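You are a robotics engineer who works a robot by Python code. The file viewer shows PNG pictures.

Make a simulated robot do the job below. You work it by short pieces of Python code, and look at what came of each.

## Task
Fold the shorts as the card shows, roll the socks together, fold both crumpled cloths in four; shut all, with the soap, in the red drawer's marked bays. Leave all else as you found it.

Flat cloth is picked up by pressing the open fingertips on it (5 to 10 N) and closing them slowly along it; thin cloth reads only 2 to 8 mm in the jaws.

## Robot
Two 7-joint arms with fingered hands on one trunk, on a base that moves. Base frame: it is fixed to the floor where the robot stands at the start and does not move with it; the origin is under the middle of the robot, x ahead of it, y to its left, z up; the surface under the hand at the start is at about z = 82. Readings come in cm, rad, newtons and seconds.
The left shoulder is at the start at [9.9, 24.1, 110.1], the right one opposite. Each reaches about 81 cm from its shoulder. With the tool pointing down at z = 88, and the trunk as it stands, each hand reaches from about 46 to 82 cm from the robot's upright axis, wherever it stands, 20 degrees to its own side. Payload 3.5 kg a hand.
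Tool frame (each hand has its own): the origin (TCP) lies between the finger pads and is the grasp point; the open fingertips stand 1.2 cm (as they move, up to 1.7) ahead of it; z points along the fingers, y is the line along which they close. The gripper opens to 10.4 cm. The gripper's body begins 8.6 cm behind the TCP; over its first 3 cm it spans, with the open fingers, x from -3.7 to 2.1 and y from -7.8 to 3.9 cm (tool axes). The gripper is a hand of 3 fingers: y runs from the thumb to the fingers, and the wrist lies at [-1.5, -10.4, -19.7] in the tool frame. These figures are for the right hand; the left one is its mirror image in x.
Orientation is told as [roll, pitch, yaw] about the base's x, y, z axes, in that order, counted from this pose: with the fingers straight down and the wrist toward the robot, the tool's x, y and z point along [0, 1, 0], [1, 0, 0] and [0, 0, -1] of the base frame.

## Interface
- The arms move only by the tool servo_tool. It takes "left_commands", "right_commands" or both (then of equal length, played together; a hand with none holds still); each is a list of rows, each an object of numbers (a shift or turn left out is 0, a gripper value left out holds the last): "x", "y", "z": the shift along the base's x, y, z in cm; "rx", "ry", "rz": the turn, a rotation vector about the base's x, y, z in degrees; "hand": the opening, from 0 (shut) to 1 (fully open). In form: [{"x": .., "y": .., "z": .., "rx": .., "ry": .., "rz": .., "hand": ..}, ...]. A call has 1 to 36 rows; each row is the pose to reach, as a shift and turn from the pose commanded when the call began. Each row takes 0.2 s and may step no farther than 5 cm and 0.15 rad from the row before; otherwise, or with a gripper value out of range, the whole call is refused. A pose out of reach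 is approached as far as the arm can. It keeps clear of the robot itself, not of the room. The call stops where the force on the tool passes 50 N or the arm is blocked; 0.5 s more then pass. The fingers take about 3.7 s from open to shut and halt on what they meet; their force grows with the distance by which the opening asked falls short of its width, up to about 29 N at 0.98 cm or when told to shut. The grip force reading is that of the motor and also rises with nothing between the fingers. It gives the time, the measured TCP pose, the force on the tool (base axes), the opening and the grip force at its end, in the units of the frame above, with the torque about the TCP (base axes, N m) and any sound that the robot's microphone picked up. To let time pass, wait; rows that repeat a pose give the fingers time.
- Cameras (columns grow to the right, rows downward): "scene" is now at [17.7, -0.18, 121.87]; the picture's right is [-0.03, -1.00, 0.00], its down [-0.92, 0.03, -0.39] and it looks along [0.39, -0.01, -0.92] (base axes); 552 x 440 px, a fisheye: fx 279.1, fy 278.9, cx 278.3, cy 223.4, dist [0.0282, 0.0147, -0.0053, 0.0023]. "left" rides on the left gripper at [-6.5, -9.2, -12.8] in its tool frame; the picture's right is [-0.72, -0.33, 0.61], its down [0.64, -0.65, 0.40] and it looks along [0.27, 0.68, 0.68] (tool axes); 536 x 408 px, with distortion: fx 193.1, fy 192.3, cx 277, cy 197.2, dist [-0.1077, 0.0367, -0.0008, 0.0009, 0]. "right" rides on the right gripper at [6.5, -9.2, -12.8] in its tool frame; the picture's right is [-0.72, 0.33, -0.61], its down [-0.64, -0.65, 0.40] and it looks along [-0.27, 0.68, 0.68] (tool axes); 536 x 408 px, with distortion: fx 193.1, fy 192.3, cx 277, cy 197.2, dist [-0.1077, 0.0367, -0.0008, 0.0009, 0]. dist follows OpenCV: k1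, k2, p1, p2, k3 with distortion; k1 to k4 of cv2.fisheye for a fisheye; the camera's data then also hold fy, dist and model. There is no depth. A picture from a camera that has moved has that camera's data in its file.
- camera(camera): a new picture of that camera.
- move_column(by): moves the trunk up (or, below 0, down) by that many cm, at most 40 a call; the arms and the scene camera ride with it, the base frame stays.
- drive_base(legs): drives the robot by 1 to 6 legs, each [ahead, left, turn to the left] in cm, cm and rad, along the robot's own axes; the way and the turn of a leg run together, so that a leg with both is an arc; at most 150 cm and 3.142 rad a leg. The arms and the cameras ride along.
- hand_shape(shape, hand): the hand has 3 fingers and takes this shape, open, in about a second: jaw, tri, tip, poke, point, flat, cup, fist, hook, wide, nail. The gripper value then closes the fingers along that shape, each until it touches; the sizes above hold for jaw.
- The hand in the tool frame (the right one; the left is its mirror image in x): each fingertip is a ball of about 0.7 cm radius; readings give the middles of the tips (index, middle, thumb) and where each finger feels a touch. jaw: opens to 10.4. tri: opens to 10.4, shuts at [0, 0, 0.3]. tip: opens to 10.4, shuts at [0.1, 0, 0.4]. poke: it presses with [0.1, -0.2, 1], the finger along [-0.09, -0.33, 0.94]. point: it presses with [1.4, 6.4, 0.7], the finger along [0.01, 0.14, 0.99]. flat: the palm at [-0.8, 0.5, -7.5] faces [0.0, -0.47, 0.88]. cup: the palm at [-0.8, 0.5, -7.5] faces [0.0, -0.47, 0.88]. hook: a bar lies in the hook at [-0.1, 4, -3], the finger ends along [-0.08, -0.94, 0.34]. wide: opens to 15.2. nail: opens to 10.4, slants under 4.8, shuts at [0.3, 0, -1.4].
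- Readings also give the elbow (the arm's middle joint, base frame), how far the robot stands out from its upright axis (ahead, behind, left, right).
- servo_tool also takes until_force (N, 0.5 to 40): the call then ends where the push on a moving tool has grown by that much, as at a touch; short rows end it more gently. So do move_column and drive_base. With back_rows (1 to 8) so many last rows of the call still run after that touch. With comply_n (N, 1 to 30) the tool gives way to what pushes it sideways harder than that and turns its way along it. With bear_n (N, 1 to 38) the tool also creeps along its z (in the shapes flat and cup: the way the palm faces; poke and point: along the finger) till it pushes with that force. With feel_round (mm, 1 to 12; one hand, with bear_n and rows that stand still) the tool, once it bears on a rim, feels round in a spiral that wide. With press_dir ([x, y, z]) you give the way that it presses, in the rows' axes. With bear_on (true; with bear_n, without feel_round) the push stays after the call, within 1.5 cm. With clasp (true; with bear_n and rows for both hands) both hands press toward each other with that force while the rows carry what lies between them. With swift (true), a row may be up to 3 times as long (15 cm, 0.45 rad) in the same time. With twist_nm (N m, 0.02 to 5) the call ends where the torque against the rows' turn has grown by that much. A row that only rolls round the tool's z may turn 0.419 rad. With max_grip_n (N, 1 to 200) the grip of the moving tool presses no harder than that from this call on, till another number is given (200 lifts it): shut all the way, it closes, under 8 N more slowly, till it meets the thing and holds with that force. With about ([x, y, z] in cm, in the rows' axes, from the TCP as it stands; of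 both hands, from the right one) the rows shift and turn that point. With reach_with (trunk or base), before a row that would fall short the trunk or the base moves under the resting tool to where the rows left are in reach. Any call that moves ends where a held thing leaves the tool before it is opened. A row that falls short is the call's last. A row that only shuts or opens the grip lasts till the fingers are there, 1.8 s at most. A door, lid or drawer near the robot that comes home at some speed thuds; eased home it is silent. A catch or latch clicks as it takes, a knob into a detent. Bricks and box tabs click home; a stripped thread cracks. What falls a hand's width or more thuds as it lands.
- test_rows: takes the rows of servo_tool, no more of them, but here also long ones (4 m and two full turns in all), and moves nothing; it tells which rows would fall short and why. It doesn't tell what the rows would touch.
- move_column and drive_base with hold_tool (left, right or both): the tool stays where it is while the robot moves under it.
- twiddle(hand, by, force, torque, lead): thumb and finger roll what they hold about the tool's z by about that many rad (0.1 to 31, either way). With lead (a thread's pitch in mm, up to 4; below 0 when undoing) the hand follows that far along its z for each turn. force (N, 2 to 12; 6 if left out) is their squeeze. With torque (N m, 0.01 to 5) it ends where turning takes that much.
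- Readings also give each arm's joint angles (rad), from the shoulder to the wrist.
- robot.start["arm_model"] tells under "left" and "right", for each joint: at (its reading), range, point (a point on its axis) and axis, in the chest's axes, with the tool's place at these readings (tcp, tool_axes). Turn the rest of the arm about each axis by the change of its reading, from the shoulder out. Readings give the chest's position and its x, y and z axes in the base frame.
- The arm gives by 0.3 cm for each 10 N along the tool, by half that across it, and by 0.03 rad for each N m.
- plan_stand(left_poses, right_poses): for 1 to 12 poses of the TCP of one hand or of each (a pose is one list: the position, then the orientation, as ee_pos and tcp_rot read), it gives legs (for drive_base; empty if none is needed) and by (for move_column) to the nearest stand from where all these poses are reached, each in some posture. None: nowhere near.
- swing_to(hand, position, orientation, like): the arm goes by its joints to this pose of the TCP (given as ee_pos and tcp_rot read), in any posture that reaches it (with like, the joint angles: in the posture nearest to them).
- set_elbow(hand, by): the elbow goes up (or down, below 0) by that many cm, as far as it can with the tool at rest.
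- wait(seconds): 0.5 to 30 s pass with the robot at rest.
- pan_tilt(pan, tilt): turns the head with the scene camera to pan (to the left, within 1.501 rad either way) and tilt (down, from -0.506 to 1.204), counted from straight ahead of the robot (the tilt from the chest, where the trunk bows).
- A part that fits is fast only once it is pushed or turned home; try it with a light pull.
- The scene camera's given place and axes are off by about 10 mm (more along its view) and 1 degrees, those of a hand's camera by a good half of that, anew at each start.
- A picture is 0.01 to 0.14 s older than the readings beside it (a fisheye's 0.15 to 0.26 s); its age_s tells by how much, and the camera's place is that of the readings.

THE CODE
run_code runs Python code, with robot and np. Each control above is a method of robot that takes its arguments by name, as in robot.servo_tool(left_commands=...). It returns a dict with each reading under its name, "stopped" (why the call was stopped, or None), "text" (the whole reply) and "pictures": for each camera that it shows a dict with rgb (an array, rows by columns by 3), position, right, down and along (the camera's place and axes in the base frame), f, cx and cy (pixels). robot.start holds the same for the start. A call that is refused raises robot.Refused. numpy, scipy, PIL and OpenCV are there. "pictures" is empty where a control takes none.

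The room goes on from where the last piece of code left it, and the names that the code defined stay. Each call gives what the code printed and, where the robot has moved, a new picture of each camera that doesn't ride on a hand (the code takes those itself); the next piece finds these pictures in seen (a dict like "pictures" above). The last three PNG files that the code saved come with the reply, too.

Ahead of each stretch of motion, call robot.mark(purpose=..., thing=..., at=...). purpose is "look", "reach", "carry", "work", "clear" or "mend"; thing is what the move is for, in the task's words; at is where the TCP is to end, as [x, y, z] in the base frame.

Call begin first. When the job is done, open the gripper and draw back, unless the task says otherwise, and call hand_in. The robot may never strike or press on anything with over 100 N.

Request:
begin()

```text
The code runs in /workdir/runs/start0.
time_s: 0.0
left_ee_pos: [47.63, 30.01, 91.52]
left_tcp_rot: [0.0, 0.0, 0.0]
left_contact_force: [0.0, 0.0, 0.0]
left_torque: [0.0, 0.0, 0.0]
left_opening: 10.36
left_finger_force: 0.1
left_shape: jaw
left_fingertips: [[-0.61, 5.76, 0.32], [1.12, 5.86, 0.34], [0.0, -5.92, 0.27]]
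left_joint angles: [0.742, 0.99, -0.257, 2.33, 0.888, -1.703, 0.75]
left_elbow: [20.8, 48.9, 96.6]
right_ee_pos: [49.48, -17.44, 98.07]
right_tcp_rot: [0.0, 0.0, 0.002]
right_contact_force: [0.0, 0.0, 0.0]
right_torque: [0.0, 0.0, 0.0]
right_opening: 10.36
right_finger_force: 0.0
right_shape: jaw
right_fingertips: [[0.54, 5.85, 0.3], [-1.13, 5.86, 0.32], [-0.01, -5.91, 0.18]]
right_joint angles: [1.731, 0.845, -1.203, 2.239, -2.044, 1.695, -1.866]
right_elbow: [32.0, -44.8, 109.7]
trunk travel left (down, up): [-19.9, 55.5]
robot x, y, heading: [-0.24, 0.11, 0.003]
stands out: [57.0, 24.0, 57.0, 52.0]
chest position: [7.99, -0.0, 110.55]
chest axes: [[0.9751, 0.0, -0.2219], [0.0, 1.0, 0.0], [0.2219, 0.0, 0.9751]]
head pan, tilt: [-0.03, 1.169]
at 0 s; pictures: scene
```

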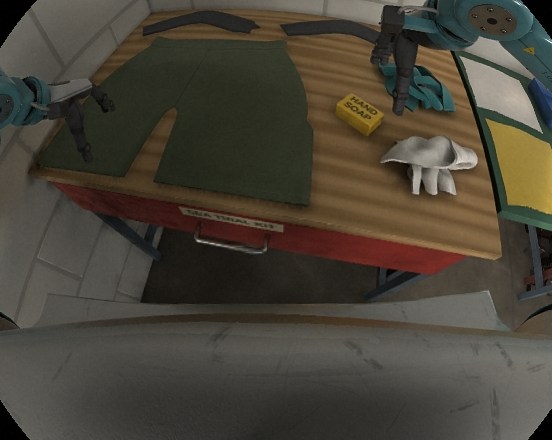

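```python
import cv2, json
from PIL import Image
print(robot.start.keys())
print(robot.start['arm_model'])
p=robot.start['pictures']['scene']
print({k:v for k,v in p.items() if k!='rgb'})
def save(p,name,s=2):
    im=Image.fromarray(p['rgb']); im=im.resize((im.width*s,im.height*s),Image.LANCZOS); im.save(name)
save(p,'s0.png',3)
L=robot.camera(camera='left'); R=robot.camera(camera='right')
print(L['text'])
save(L['pictures']['left'],'l0.png'); save(R['pictures']['right'],'r0.png')
print({k:v for k,v in L['pictures']['left'].items() if k!='rgb'})
```

```text
dict_keys(['stopped', 'text', 'time_s', 'left_ee_pos', 'left_tcp_rot', 'left_contact_force', 'left_torque', 'left_opening', 'left_finger_force', 'left_shape', 'left_fingertips', 'left_joint angles', 'left_elbow', 'right_ee_pos', 'right_tcp_rot', 'right_contact_force', 'right_torque', 'right_opening', 'right_finger_force', 'right_shape', 'right_fingertips', 'right_joint angles', 'right_elbow', 'trunk travel left (down, up)', 'robot x, y, heading', 'stands out', 'chest position', 'chest axes', 'head pan, tilt', 'pictures', 'arm_model'])
{'left': {'at': [0.74159, 0.99013, -0.25656, 2.32914, 0.88872, -1.70344, 0.75119], 'range': [[-1.15192, 2.96706], [-0.40143, 2.56563], [-2.56563, 2.56563], [0.03491, 2.51327], [-2.86234, 2.86234], [-2.00713, 2.00713], [-3.00197, 3.00197]], 'point': [[2.0, 17.35, 0.0], [2.0, 24.05, 0.0], [5.35, 31.62, -3.66], [15.64, 48.87, -10.77], [21.37, 44.31, -4.94], [28.32, 31.51, 7.15], [32.52, 31.52, 3.6]], 'axis': [[0.0, -1.0, 0.0], [0.7374, 0.0, 0.6755], [-0.3706, -0.8361, 0.4046], [0.3591, -0.5307, -0.7678], [-0.3669, 0.6761, -0.6389], [-0.4398, -0.7313, -0.5213], [-0.764, -0.0005, 0.6452]], 'slides': [False, False, False, False, False, False, False], 'tcp': [42.88, 30.01, -9.76], 'tool_axes':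 [[-0.0008, 1.0, -0.0001], [0.9751, 0.0008, 0.2218], [0.2218, 0.0, -0.9751]]}, 'right': {'at': [1.73084, 0.84491, -1.2034, 2.23926, -2.04343, 1.69524, -1.86488], 'range': [[-1.15192, 2.96706], [-0.40143, 2.56563], [-2.56563, 2.56563], [0.03491, 2.51327], [-2.86234, 2.86234], [-2.00713, 2.00713], [-3.00197, 3.00197]], 'point': [[2.0, -17.35, 0.0], [2.0, -24.05, 0.0], [7.93, -30.82, 0.96], [23.58, -44.83, 4.53], [26.98, -36.95, 8.27], [28.68, -18.98, 13.95], [32.88, -18.97, 10.4]], 'axis': [[0.0, -1.0, 0.0], [0.1594, 0.0, -0.9872], [0.6552, -0.748, 0.1058], [-0.414, -0.2384, 0.8785], [0.0898, 0.9497, 0.3], [-0.6181, 0.2893, -0.7309], [0.7637, 0.0011, -0.6455]], 'slides': [False, False, False, False, False, False, False], 'tcp': [43.23, -17.44, -2.97], 'tool_axes': [[-0.0012, 1.0, 0.0002], [0.9752, 0.0011, 0.2215], [0.2215, 0.0005, -0.9752]]}}
{'position': array([ 17.7 ,  -0.18, 121.87]), 'right': array([-0.0293, -0.9996,  0.    ]), 'down': array([-0.92  ,  0.0269, -0.391 ]), 'along': array([ 0.3909, -0.0114, -0.9204]), 'f': 279.1, 'cx': 278.3, 'cy': 223.4, 'fy': 278.9, 'dist': array([ 0.0282,  0.0147, -0.0053,  0.0023]), 'model': 'fisheye', 'age_s': 0.22}
taken
{'position': array([ 38.4 ,  23.56, 104.19]), 'right': array([-0.3263, -0.7199, -0.6126]), 'down': array([-0.654 ,  0.6399, -0.4036]), 'along': array([ 0.6825,  0.2688, -0.6796]), 'f': 193.1, 'cx': 277.0, 'cy': 197.2, 'fy': 192.3, 'dist': array([-0.1077,  0.0367, -0.0008,  0.0009,  0.    ]), 'model': 'radial', 'age_s': 0.117}
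at 0 s; pictures: s0.png, l0.png, r0.png
```

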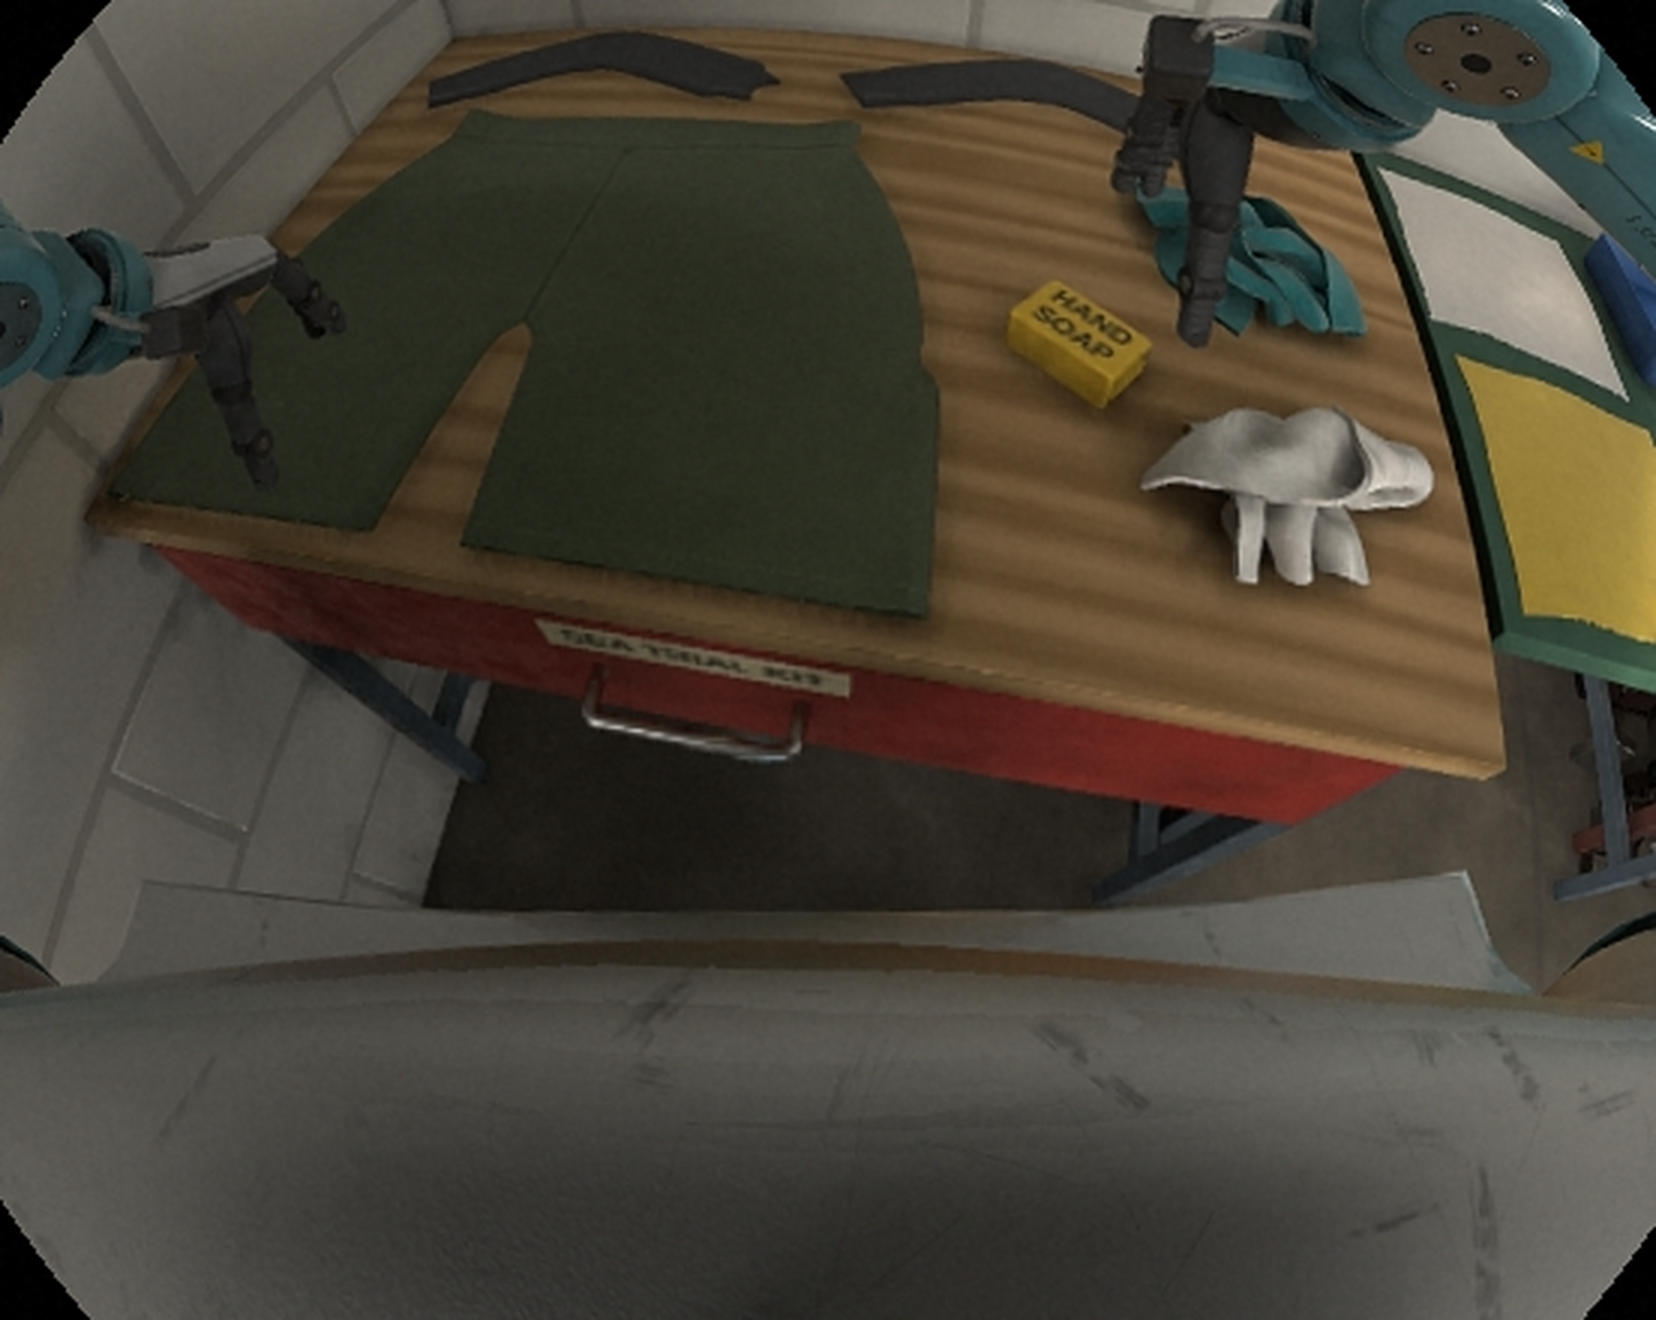

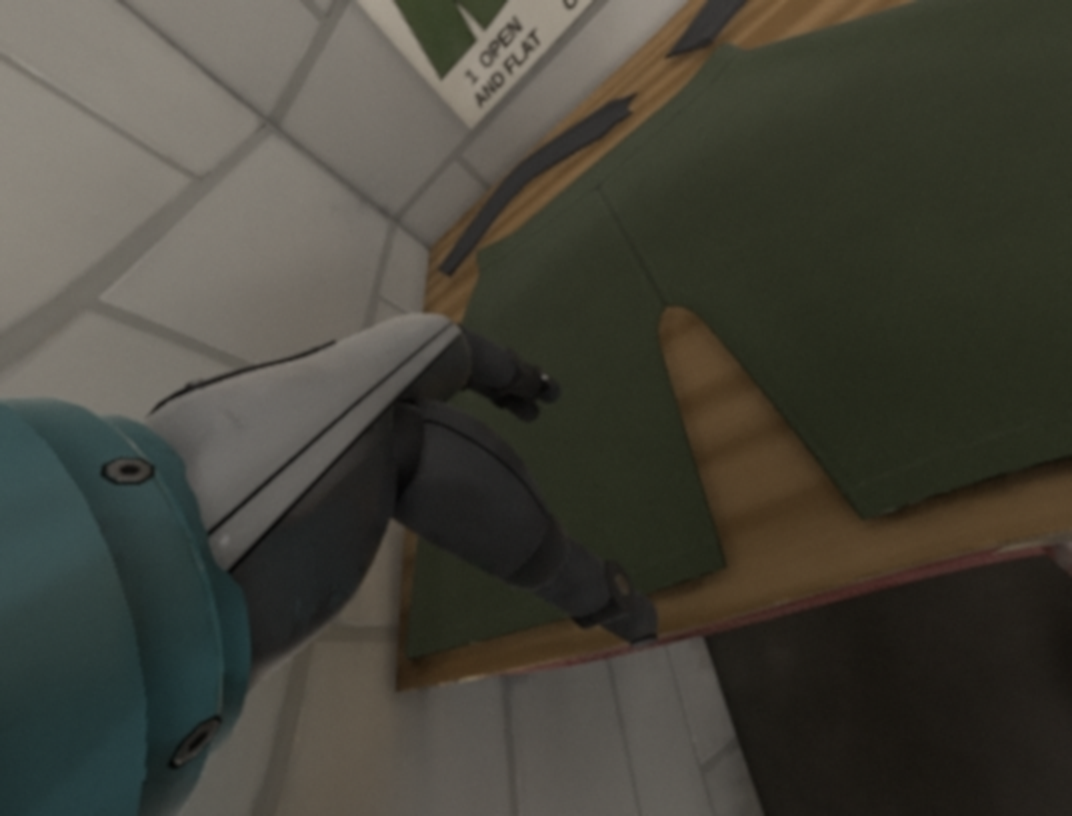

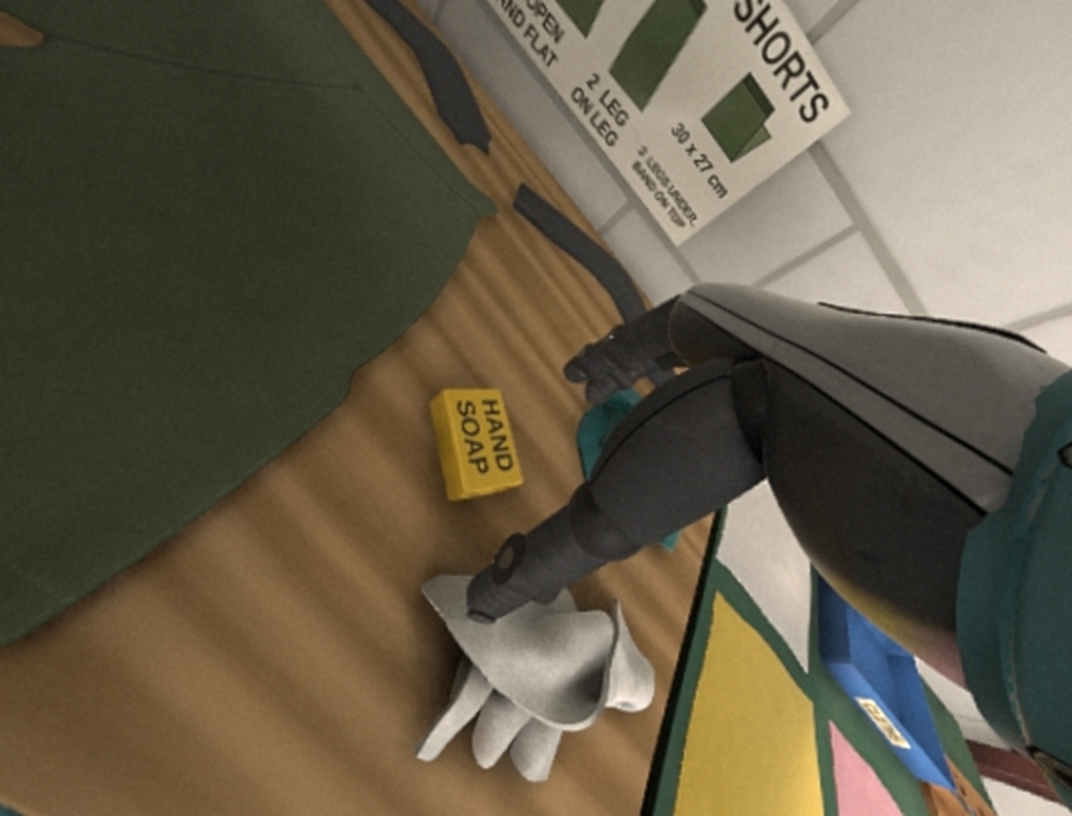

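```python
def camR(p): return np.array([p['right'],p['down'],p['along']],float)  # rows
def Kmat(p): return np.array([[p['f'],0,p['cx']],[0,p.get('fy',p['f']),p['cy']],[0,0,1.]])
def proj(p,X):
    X=np.asarray(X,float).reshape(-1,3)
    c=(X-np.array(p['position']))@camR(p).T
    d=np.array(p['dist'],float)
    if p['model']=='fisheye':
        r=np.hypot(c[:,0],c[:,1]); th=np.arctan2(r,c[:,2])
        td=th*(1+d[0]*th**2+d[1]*th**4+d[2]*th**6+d[3]*th**8)
        s=td/np.maximum(r,1e-9); x=c[:,0]*s; y=c[:,1]*s
    else:
        z=np.maximum(c[:,2],1e-3); a=c[:,0]/z; b=c[:,1]/z; r2=a*a+b*b
        k=1+d[0]*r2+d[1]*r2**2+d[4]*r2**3
        x=a*k+2*d[2]*a*b+d[3]*(r2+2*a*a); y=b*k+d[2]*(r2+2*b*b)+2*d[3]*a*b
        bad=(c[:,2]<0.1)|(r2>9); x=np.where(bad,1e3,x)
    return np.stack([p['f']*x+p['cx'],p['fy']*y+p['cy']],1)
def ray(p,uv):
    uv=np.asarray(uv,float).reshape(-1,1,2)
    if p['model']=='fisheye':
        x=(uv[:,0,0]-p['cx'])/p['f']; y=(uv[:,0,1]-p['cy'])/p['fy']; td=np.hypot(x,y); th=td.copy(); d=p['dist']
        for i in range(20): th=td/(1+d[0]*th**2+d[1]*th**4+d[2]*th**6+d[3]*th**8)
        s=np.sin(th)/np.maximum(td,1e-9); c=np.stack([x*s,y*s,np.cos(th)],1)
    else:
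        n=cv2.undistortPointsIter(uv,Kmat(p),np.array(p['dist'],float),None,None,(3,100,1e-9))[:,0]
        c=np.c_[n,np.ones(len(n))]; c/=np.linalg.norm(c,axis=1)[:,None]
    return c@camR(p)
def onz(p,uv,z=82):
    r=ray(p,uv); o=np.array(p['position']); t=(z-o[2])/r[:,2]
    return o+r*t[:,None]
def tri(ps,uvs):
    A=np.zeros((3,3)); b=np.zeros(3)
    rs=[]
    for p,uv in zip(ps,uvs):
        r=ray(p,uv)[0]; M=np.eye(3)-np.outer(r,r); A+=M; b+=M@np.array(p['position']); rs.append((M,np.array(p['position'])))
    X=np.linalg.solve(A,b)
    return X,[float(np.linalg.norm(M@(X-o))) for M,o in rs]
def ortho(p,name=None,xr=(25,115),yr=(-60,60),z=82,s=10,grid=10,gain=1.0,pts=None):
    H=int((xr[1]-xr[0])*s); W=int((yr[1]-yr[0])*s)
    X,Y=np.meshgrid(xr[1]-(np.arange(H)+.5)/s,yr[1]-(np.arange(W)+.5)/s,indexing='ij')
    uv=proj(p,np.stack([X.ravel(),Y.ravel(),np.full(X.size,z)],1)).reshape(H,W,2).astype(np.float32)
    im=cv2.remap(p['rgb'],uv[...,0],uv[...,1],cv2.INTER_CUBIC)
    if gain!=1: im=np.clip(255*(im/255.)**(1/gain),0,255).astype(np.uint8)
    if grid:
        ov=im.copy()
        for x in np.arange(np.ceil(xr[0]/grid)*grid,xr[1]+.01,grid):
            v=int((xr[1]-x)*s); cv2.line(ov,(0,v),(W,v),(255,255,0),1); cv2.putText(im,'%g'%x,(2,v-2),0,.45,(255,255,0),1); cv2.putText(ov,'%g'%x,(2,v-2),0,.45,(255,255,0),1)
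        for y in np.arange(np.ceil(yr[0]/grid)*grid,yr[1]+.01,grid):
            u=int((yr[1]-y)*s); cv2.line(ov,(u,0),(u,H),(255,255,0),1); cv2.putText(im,'%g'%y,(u+2,12),0,.45,(255,255,0),1); cv2.putText(ov,'%g'%y,(u+2,12),0,.45,(255,255,0),1)
        im=cv2.addWeighted(im,.7,ov,.3,0)
    if pts is not None:
        for q in pts: cv2.circle(im,(int((yr[1]-q[1])*s),int((xr[1]-q[0])*s)),4,(255,0,0),1)
    if name: Image.fromarray(im).save(name)
    return im
S0=robot.start['pictures']['scene']; L0=L['pictures']['left']; R0=R['pictures']['right']
robot.mark(purpose='look',thing='the card')
r=robot.pan_tilt(pan=0,tilt=0.45)
print(r['text'])
S1=robot.camera(camera='scene')['pictures']['scene']
save(S1,'s1.png',3)
ortho(S0,'o0.png',gain=1.3)
```

```text
time_s: 1.5
left_ee_pos: [47.63, 30.01, 91.52]
left_tcp_rot: [0.0, 0.0, 0.0]
left_contact_force: [-0.2, -0.2, -0.1]
left_torque: [0.03, -0.04, 0.02]
left_opening: 10.36
left_finger_force: 0.0
left_shape: jaw
left_fingertips: [[-0.61, 5.76, 0.32], [1.12, 5.86, 0.34], [0.0, -5.92, 0.27]]
left_joint angles: [0.742, 0.99, -0.257, 2.33, 0.888, -1.703, 0.75]
left_elbow: [20.8, 48.9, 96.6]
right_ee_pos: [49.48, -17.44, 98.07]
right_tcp_rot: [0.0, 0.0, 0.002]
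right_contact_force: [0.0, -0.2, 0.1]
right_torque: [0.03, 0.01, 0.02]
right_opening: 10.36
right_finger_force: 0.0
right_shape: jaw
right_fingertips: [[0.54, 5.85, 0.3], [-1.13, 5.86, 0.32], [-0.01, -5.91, 0.18]]
right_joint angles: [1.731, 0.845, -1.203, 2.239, -2.044, 1.695, -1.866]
right_elbow: [32.0, -44.8, 109.7]
trunk travel left (down, up): [-19.9, 55.5]
robot x, y, heading: [-0.24, 0.11, 0.003]
stands out: [57.0, 24.0, 57.0, 52.0]
chest position: [7.99, -0.0, 110.55]
chest axes: [[0.9751, 0.0, -0.2219], [0.0, 1.0, 0.0], [0.2219, 0.0, 0.9751]]
head pan, tilt: [0.002, 0.45]
at 1 s; pictures: scene, s1.png, o0.png
```

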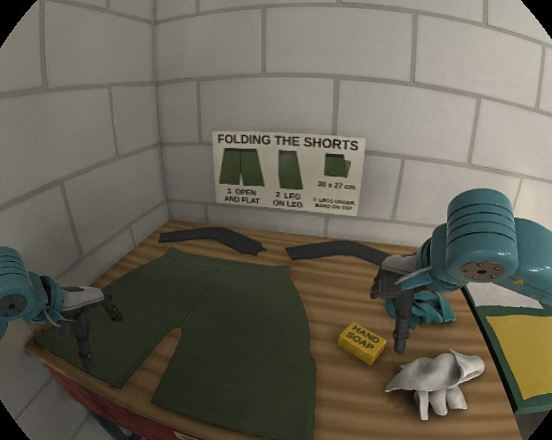

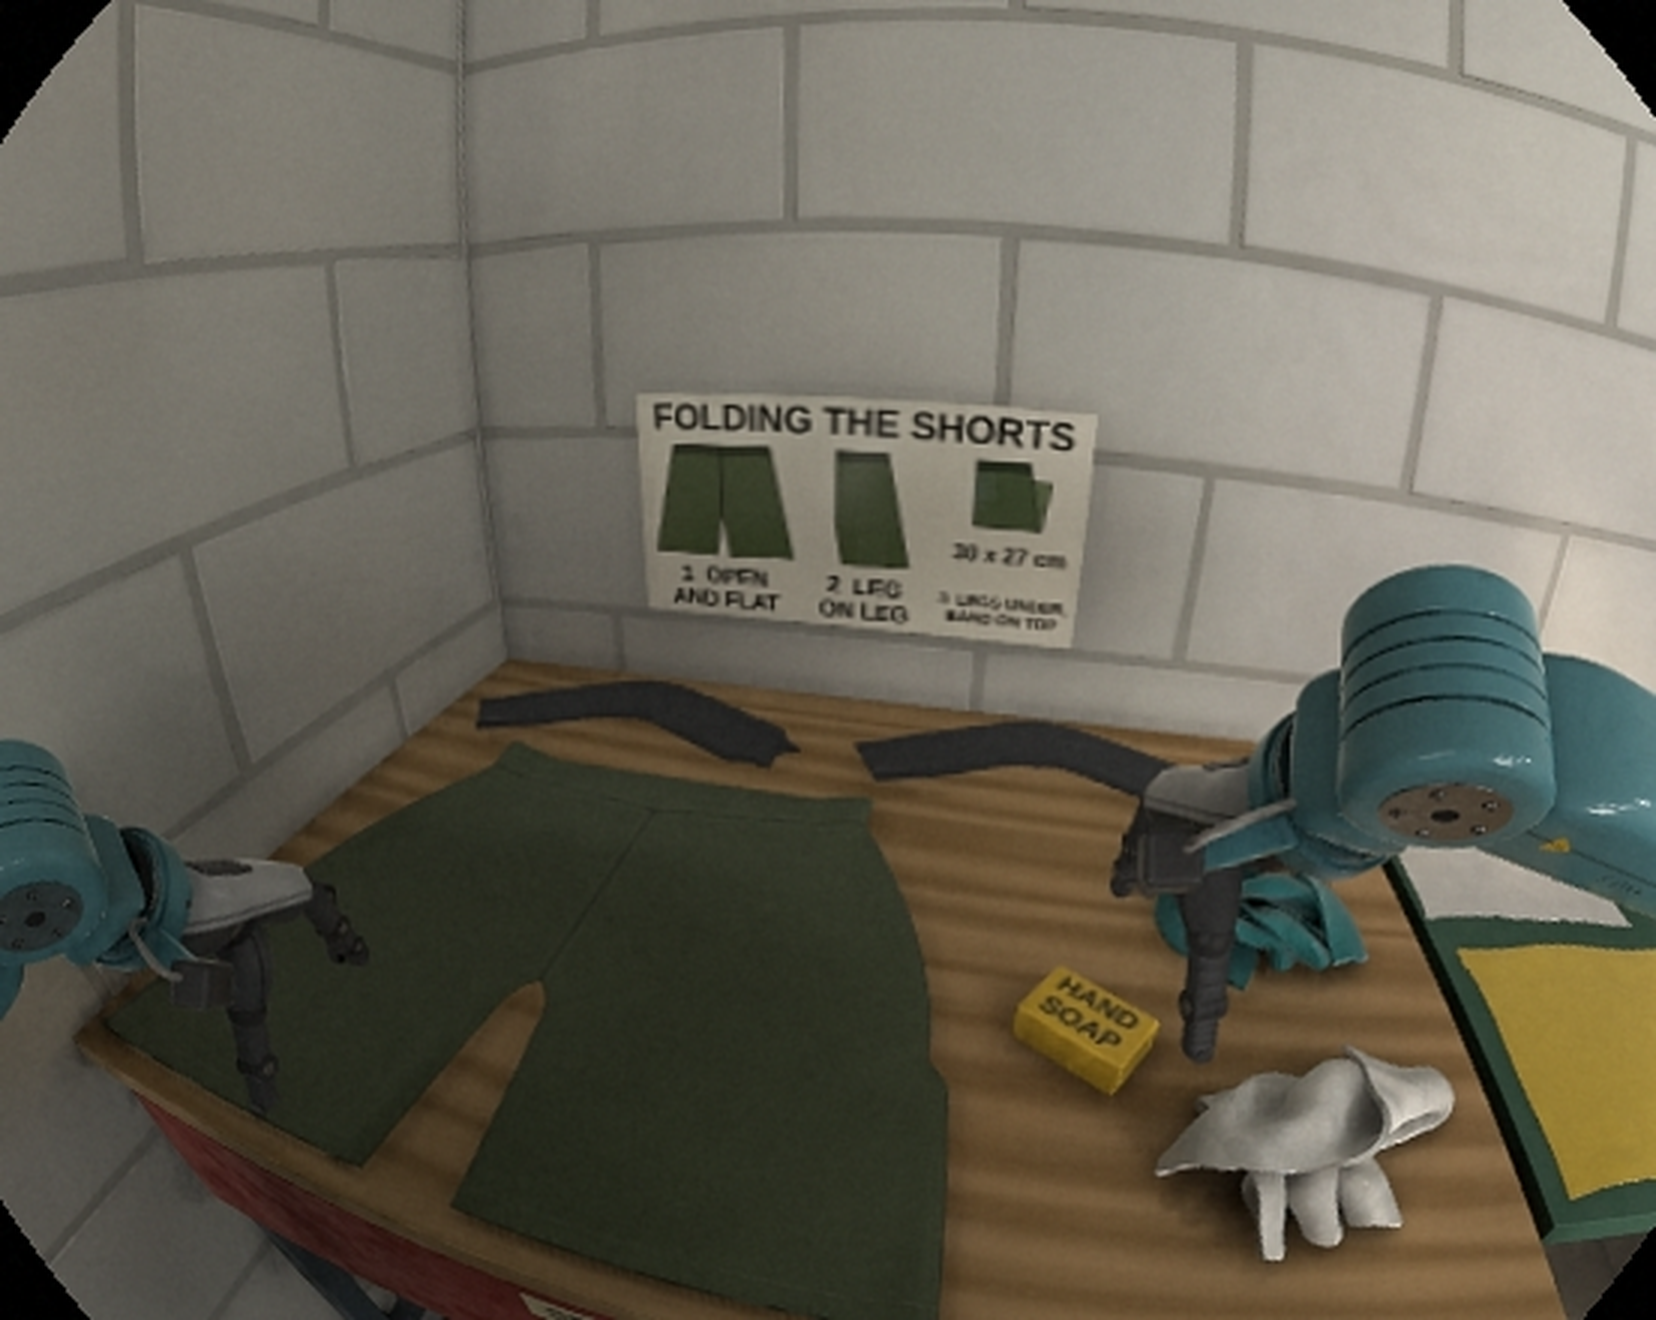

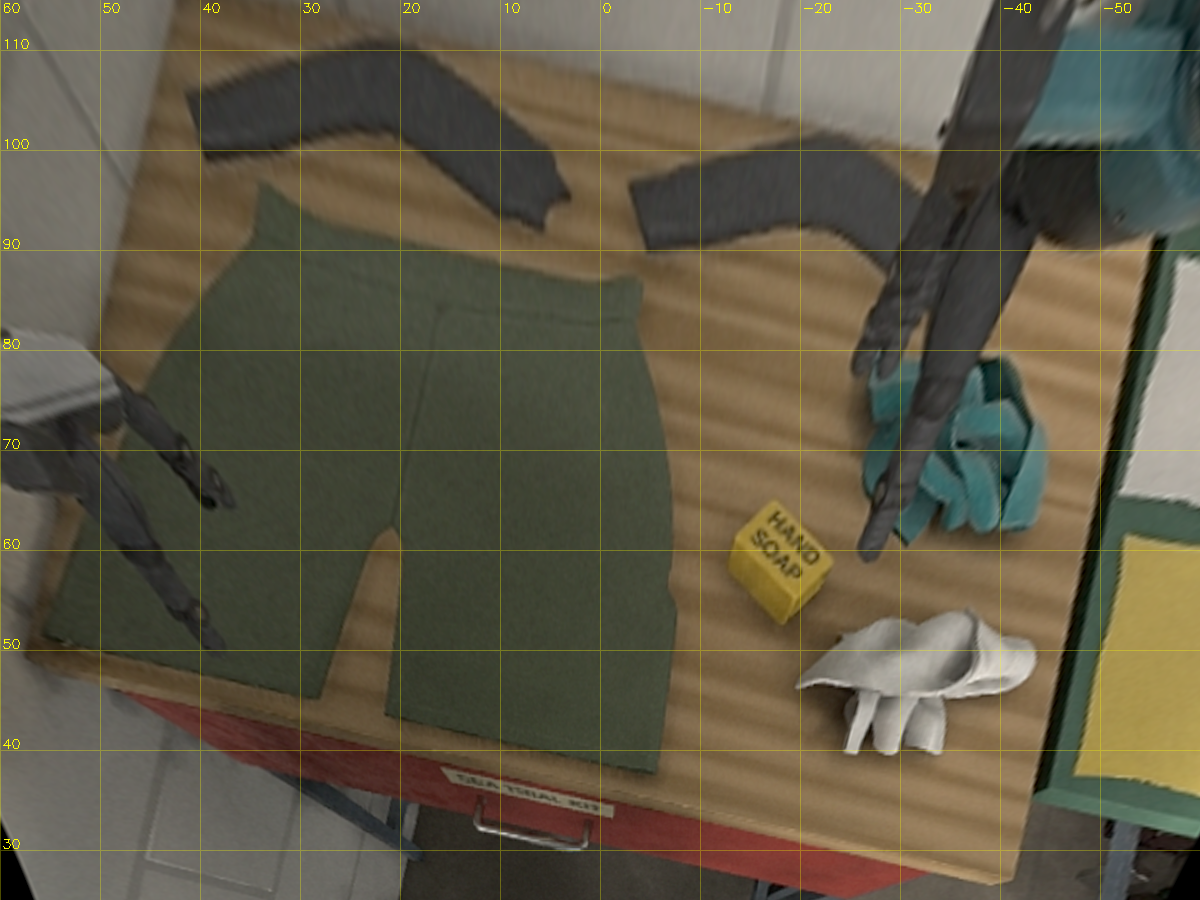

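```python
def crop(p,box,name,s=6,gain=1.0):
    im=Image.fromarray(p['rgb']).crop(box); im=im.resize((im.width*s,im.height*s),Image.BICUBIC)
    if gain!=1: im=Image.fromarray((255*(np.array(im)/255.)**(1/gain)).astype(np.uint8))
    im.save(name)
def avg(cam,n=6):
    ps=[robot.camera(camera=cam)['pictures'][cam] for i in range(n)]
    p=dict(ps[-1]); p['rgb']=np.mean([q['rgb'].astype(float) for q in ps],0).round().astype(np.uint8); return p
S1=avg('scene',4)
crop(S1,(205,120,375,225),'c1.png',8)
R0=avg('right',4)
crop(R0,(230,0,440,130),'c2.png',6)
robot.mark(purpose='look',thing='the cloths and the side table')
r=robot.pan_tilt(pan=-0.9,tilt=0.6)
S2=avg('scene',2); save(S2,'s2.png',3)
```

```text
at 3 s; pictures: scene, c1.png, c2.png, s2.png
```

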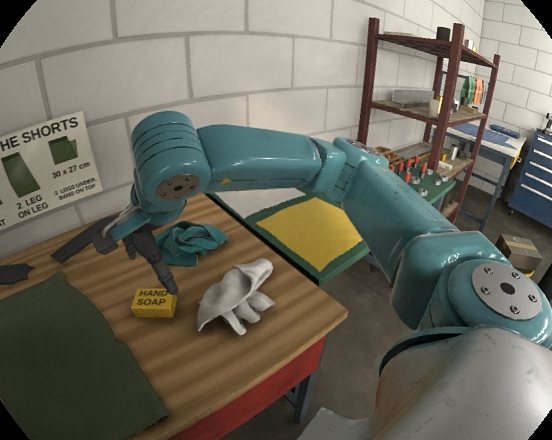

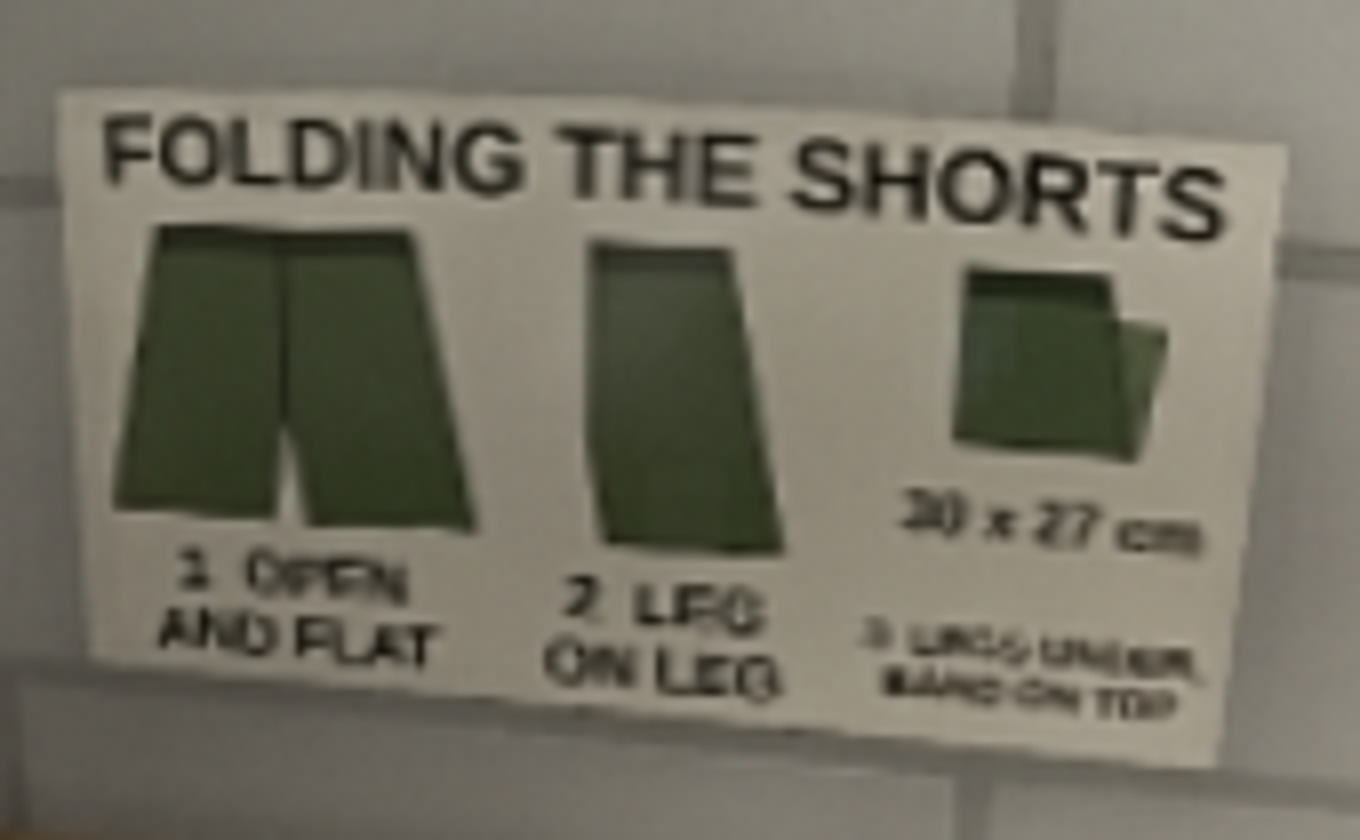

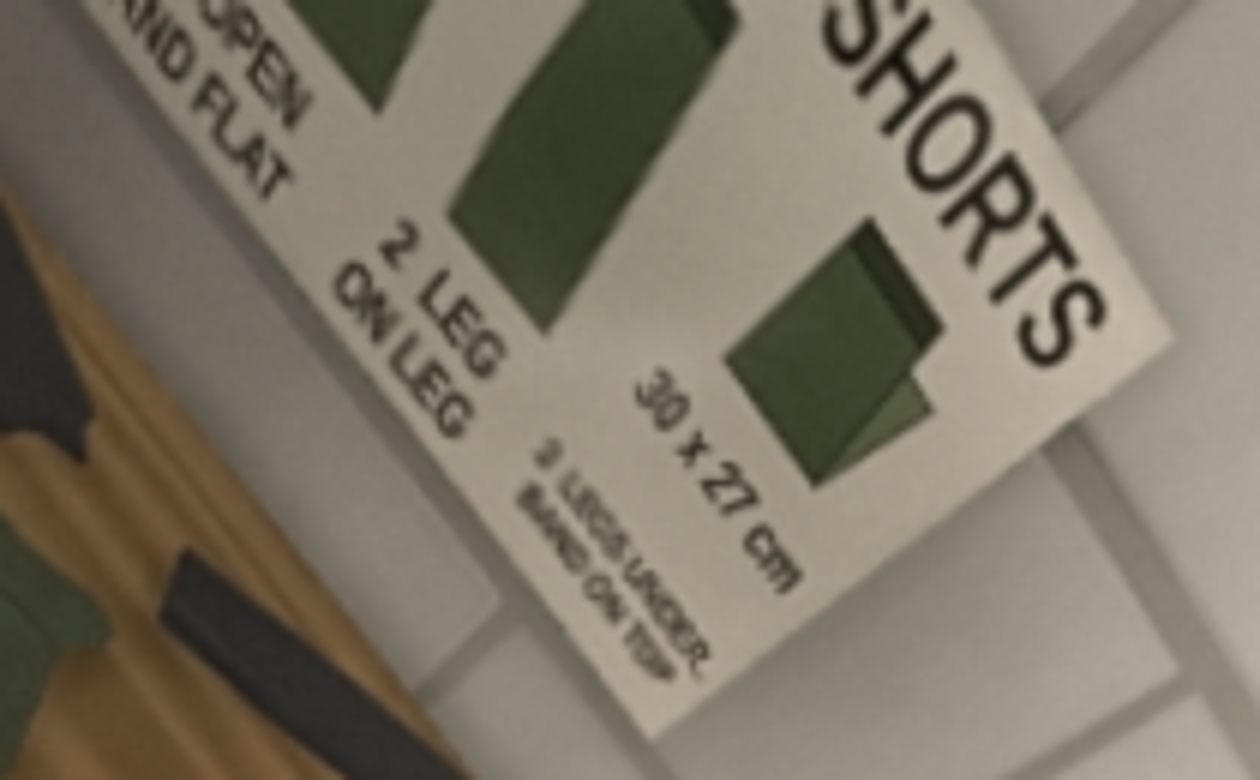

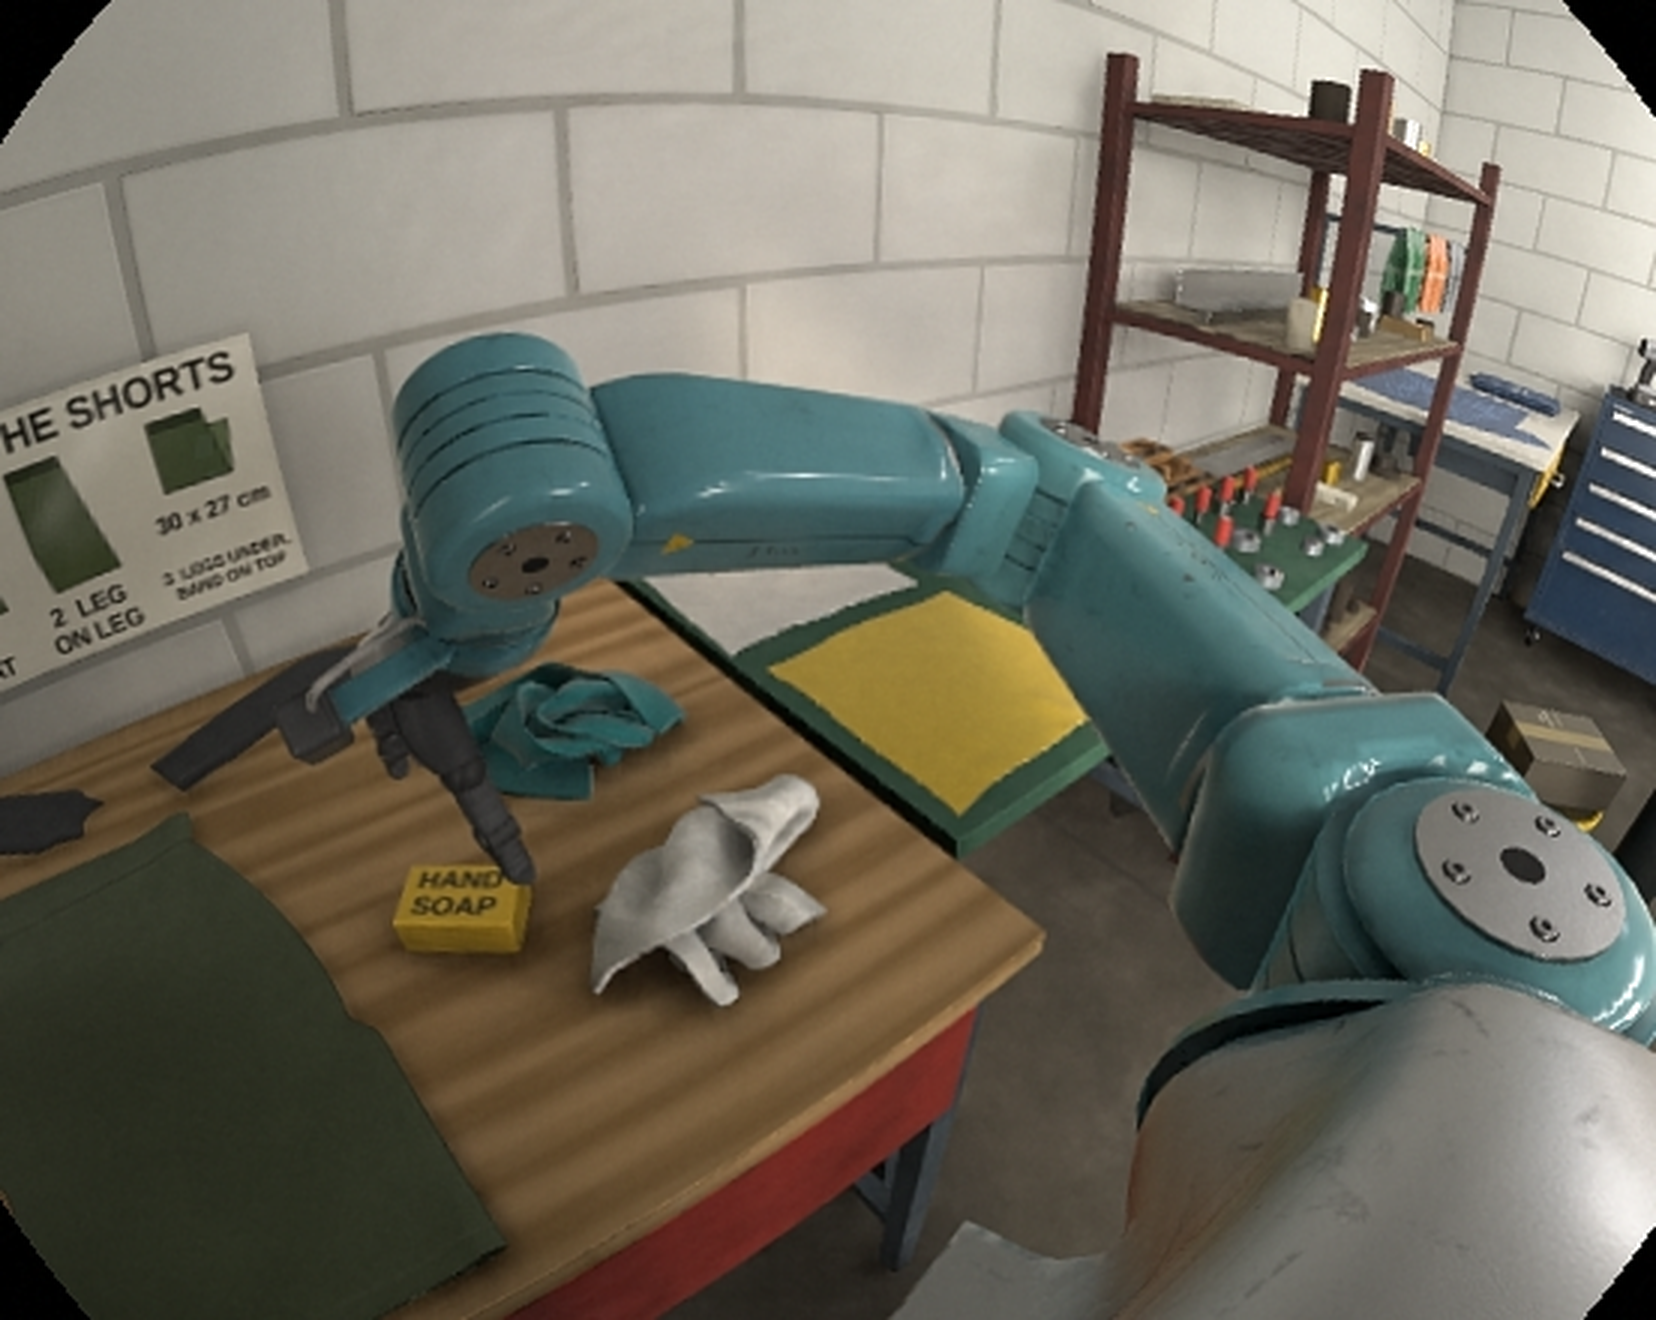

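```python
L0=avg('left',4)
ortho(S1,'o1.png',gain=1.4,xr=(25,120),yr=(-60,65))
ortho(L0,'o2.png',gain=1.5,xr=(25,120),yr=(-60,65))
ortho(R0,'o3.png',gain=1.4,xr=(25,120),yr=(-60,65))
print(S1['position'],S2['position'])
```

```text
[2.1850e+01 2.0000e-02 1.2825e+02] [ 17.56  -7.9  126.7 ]
at 3 s; pictures: o1.png, o2.png, o3.png
```

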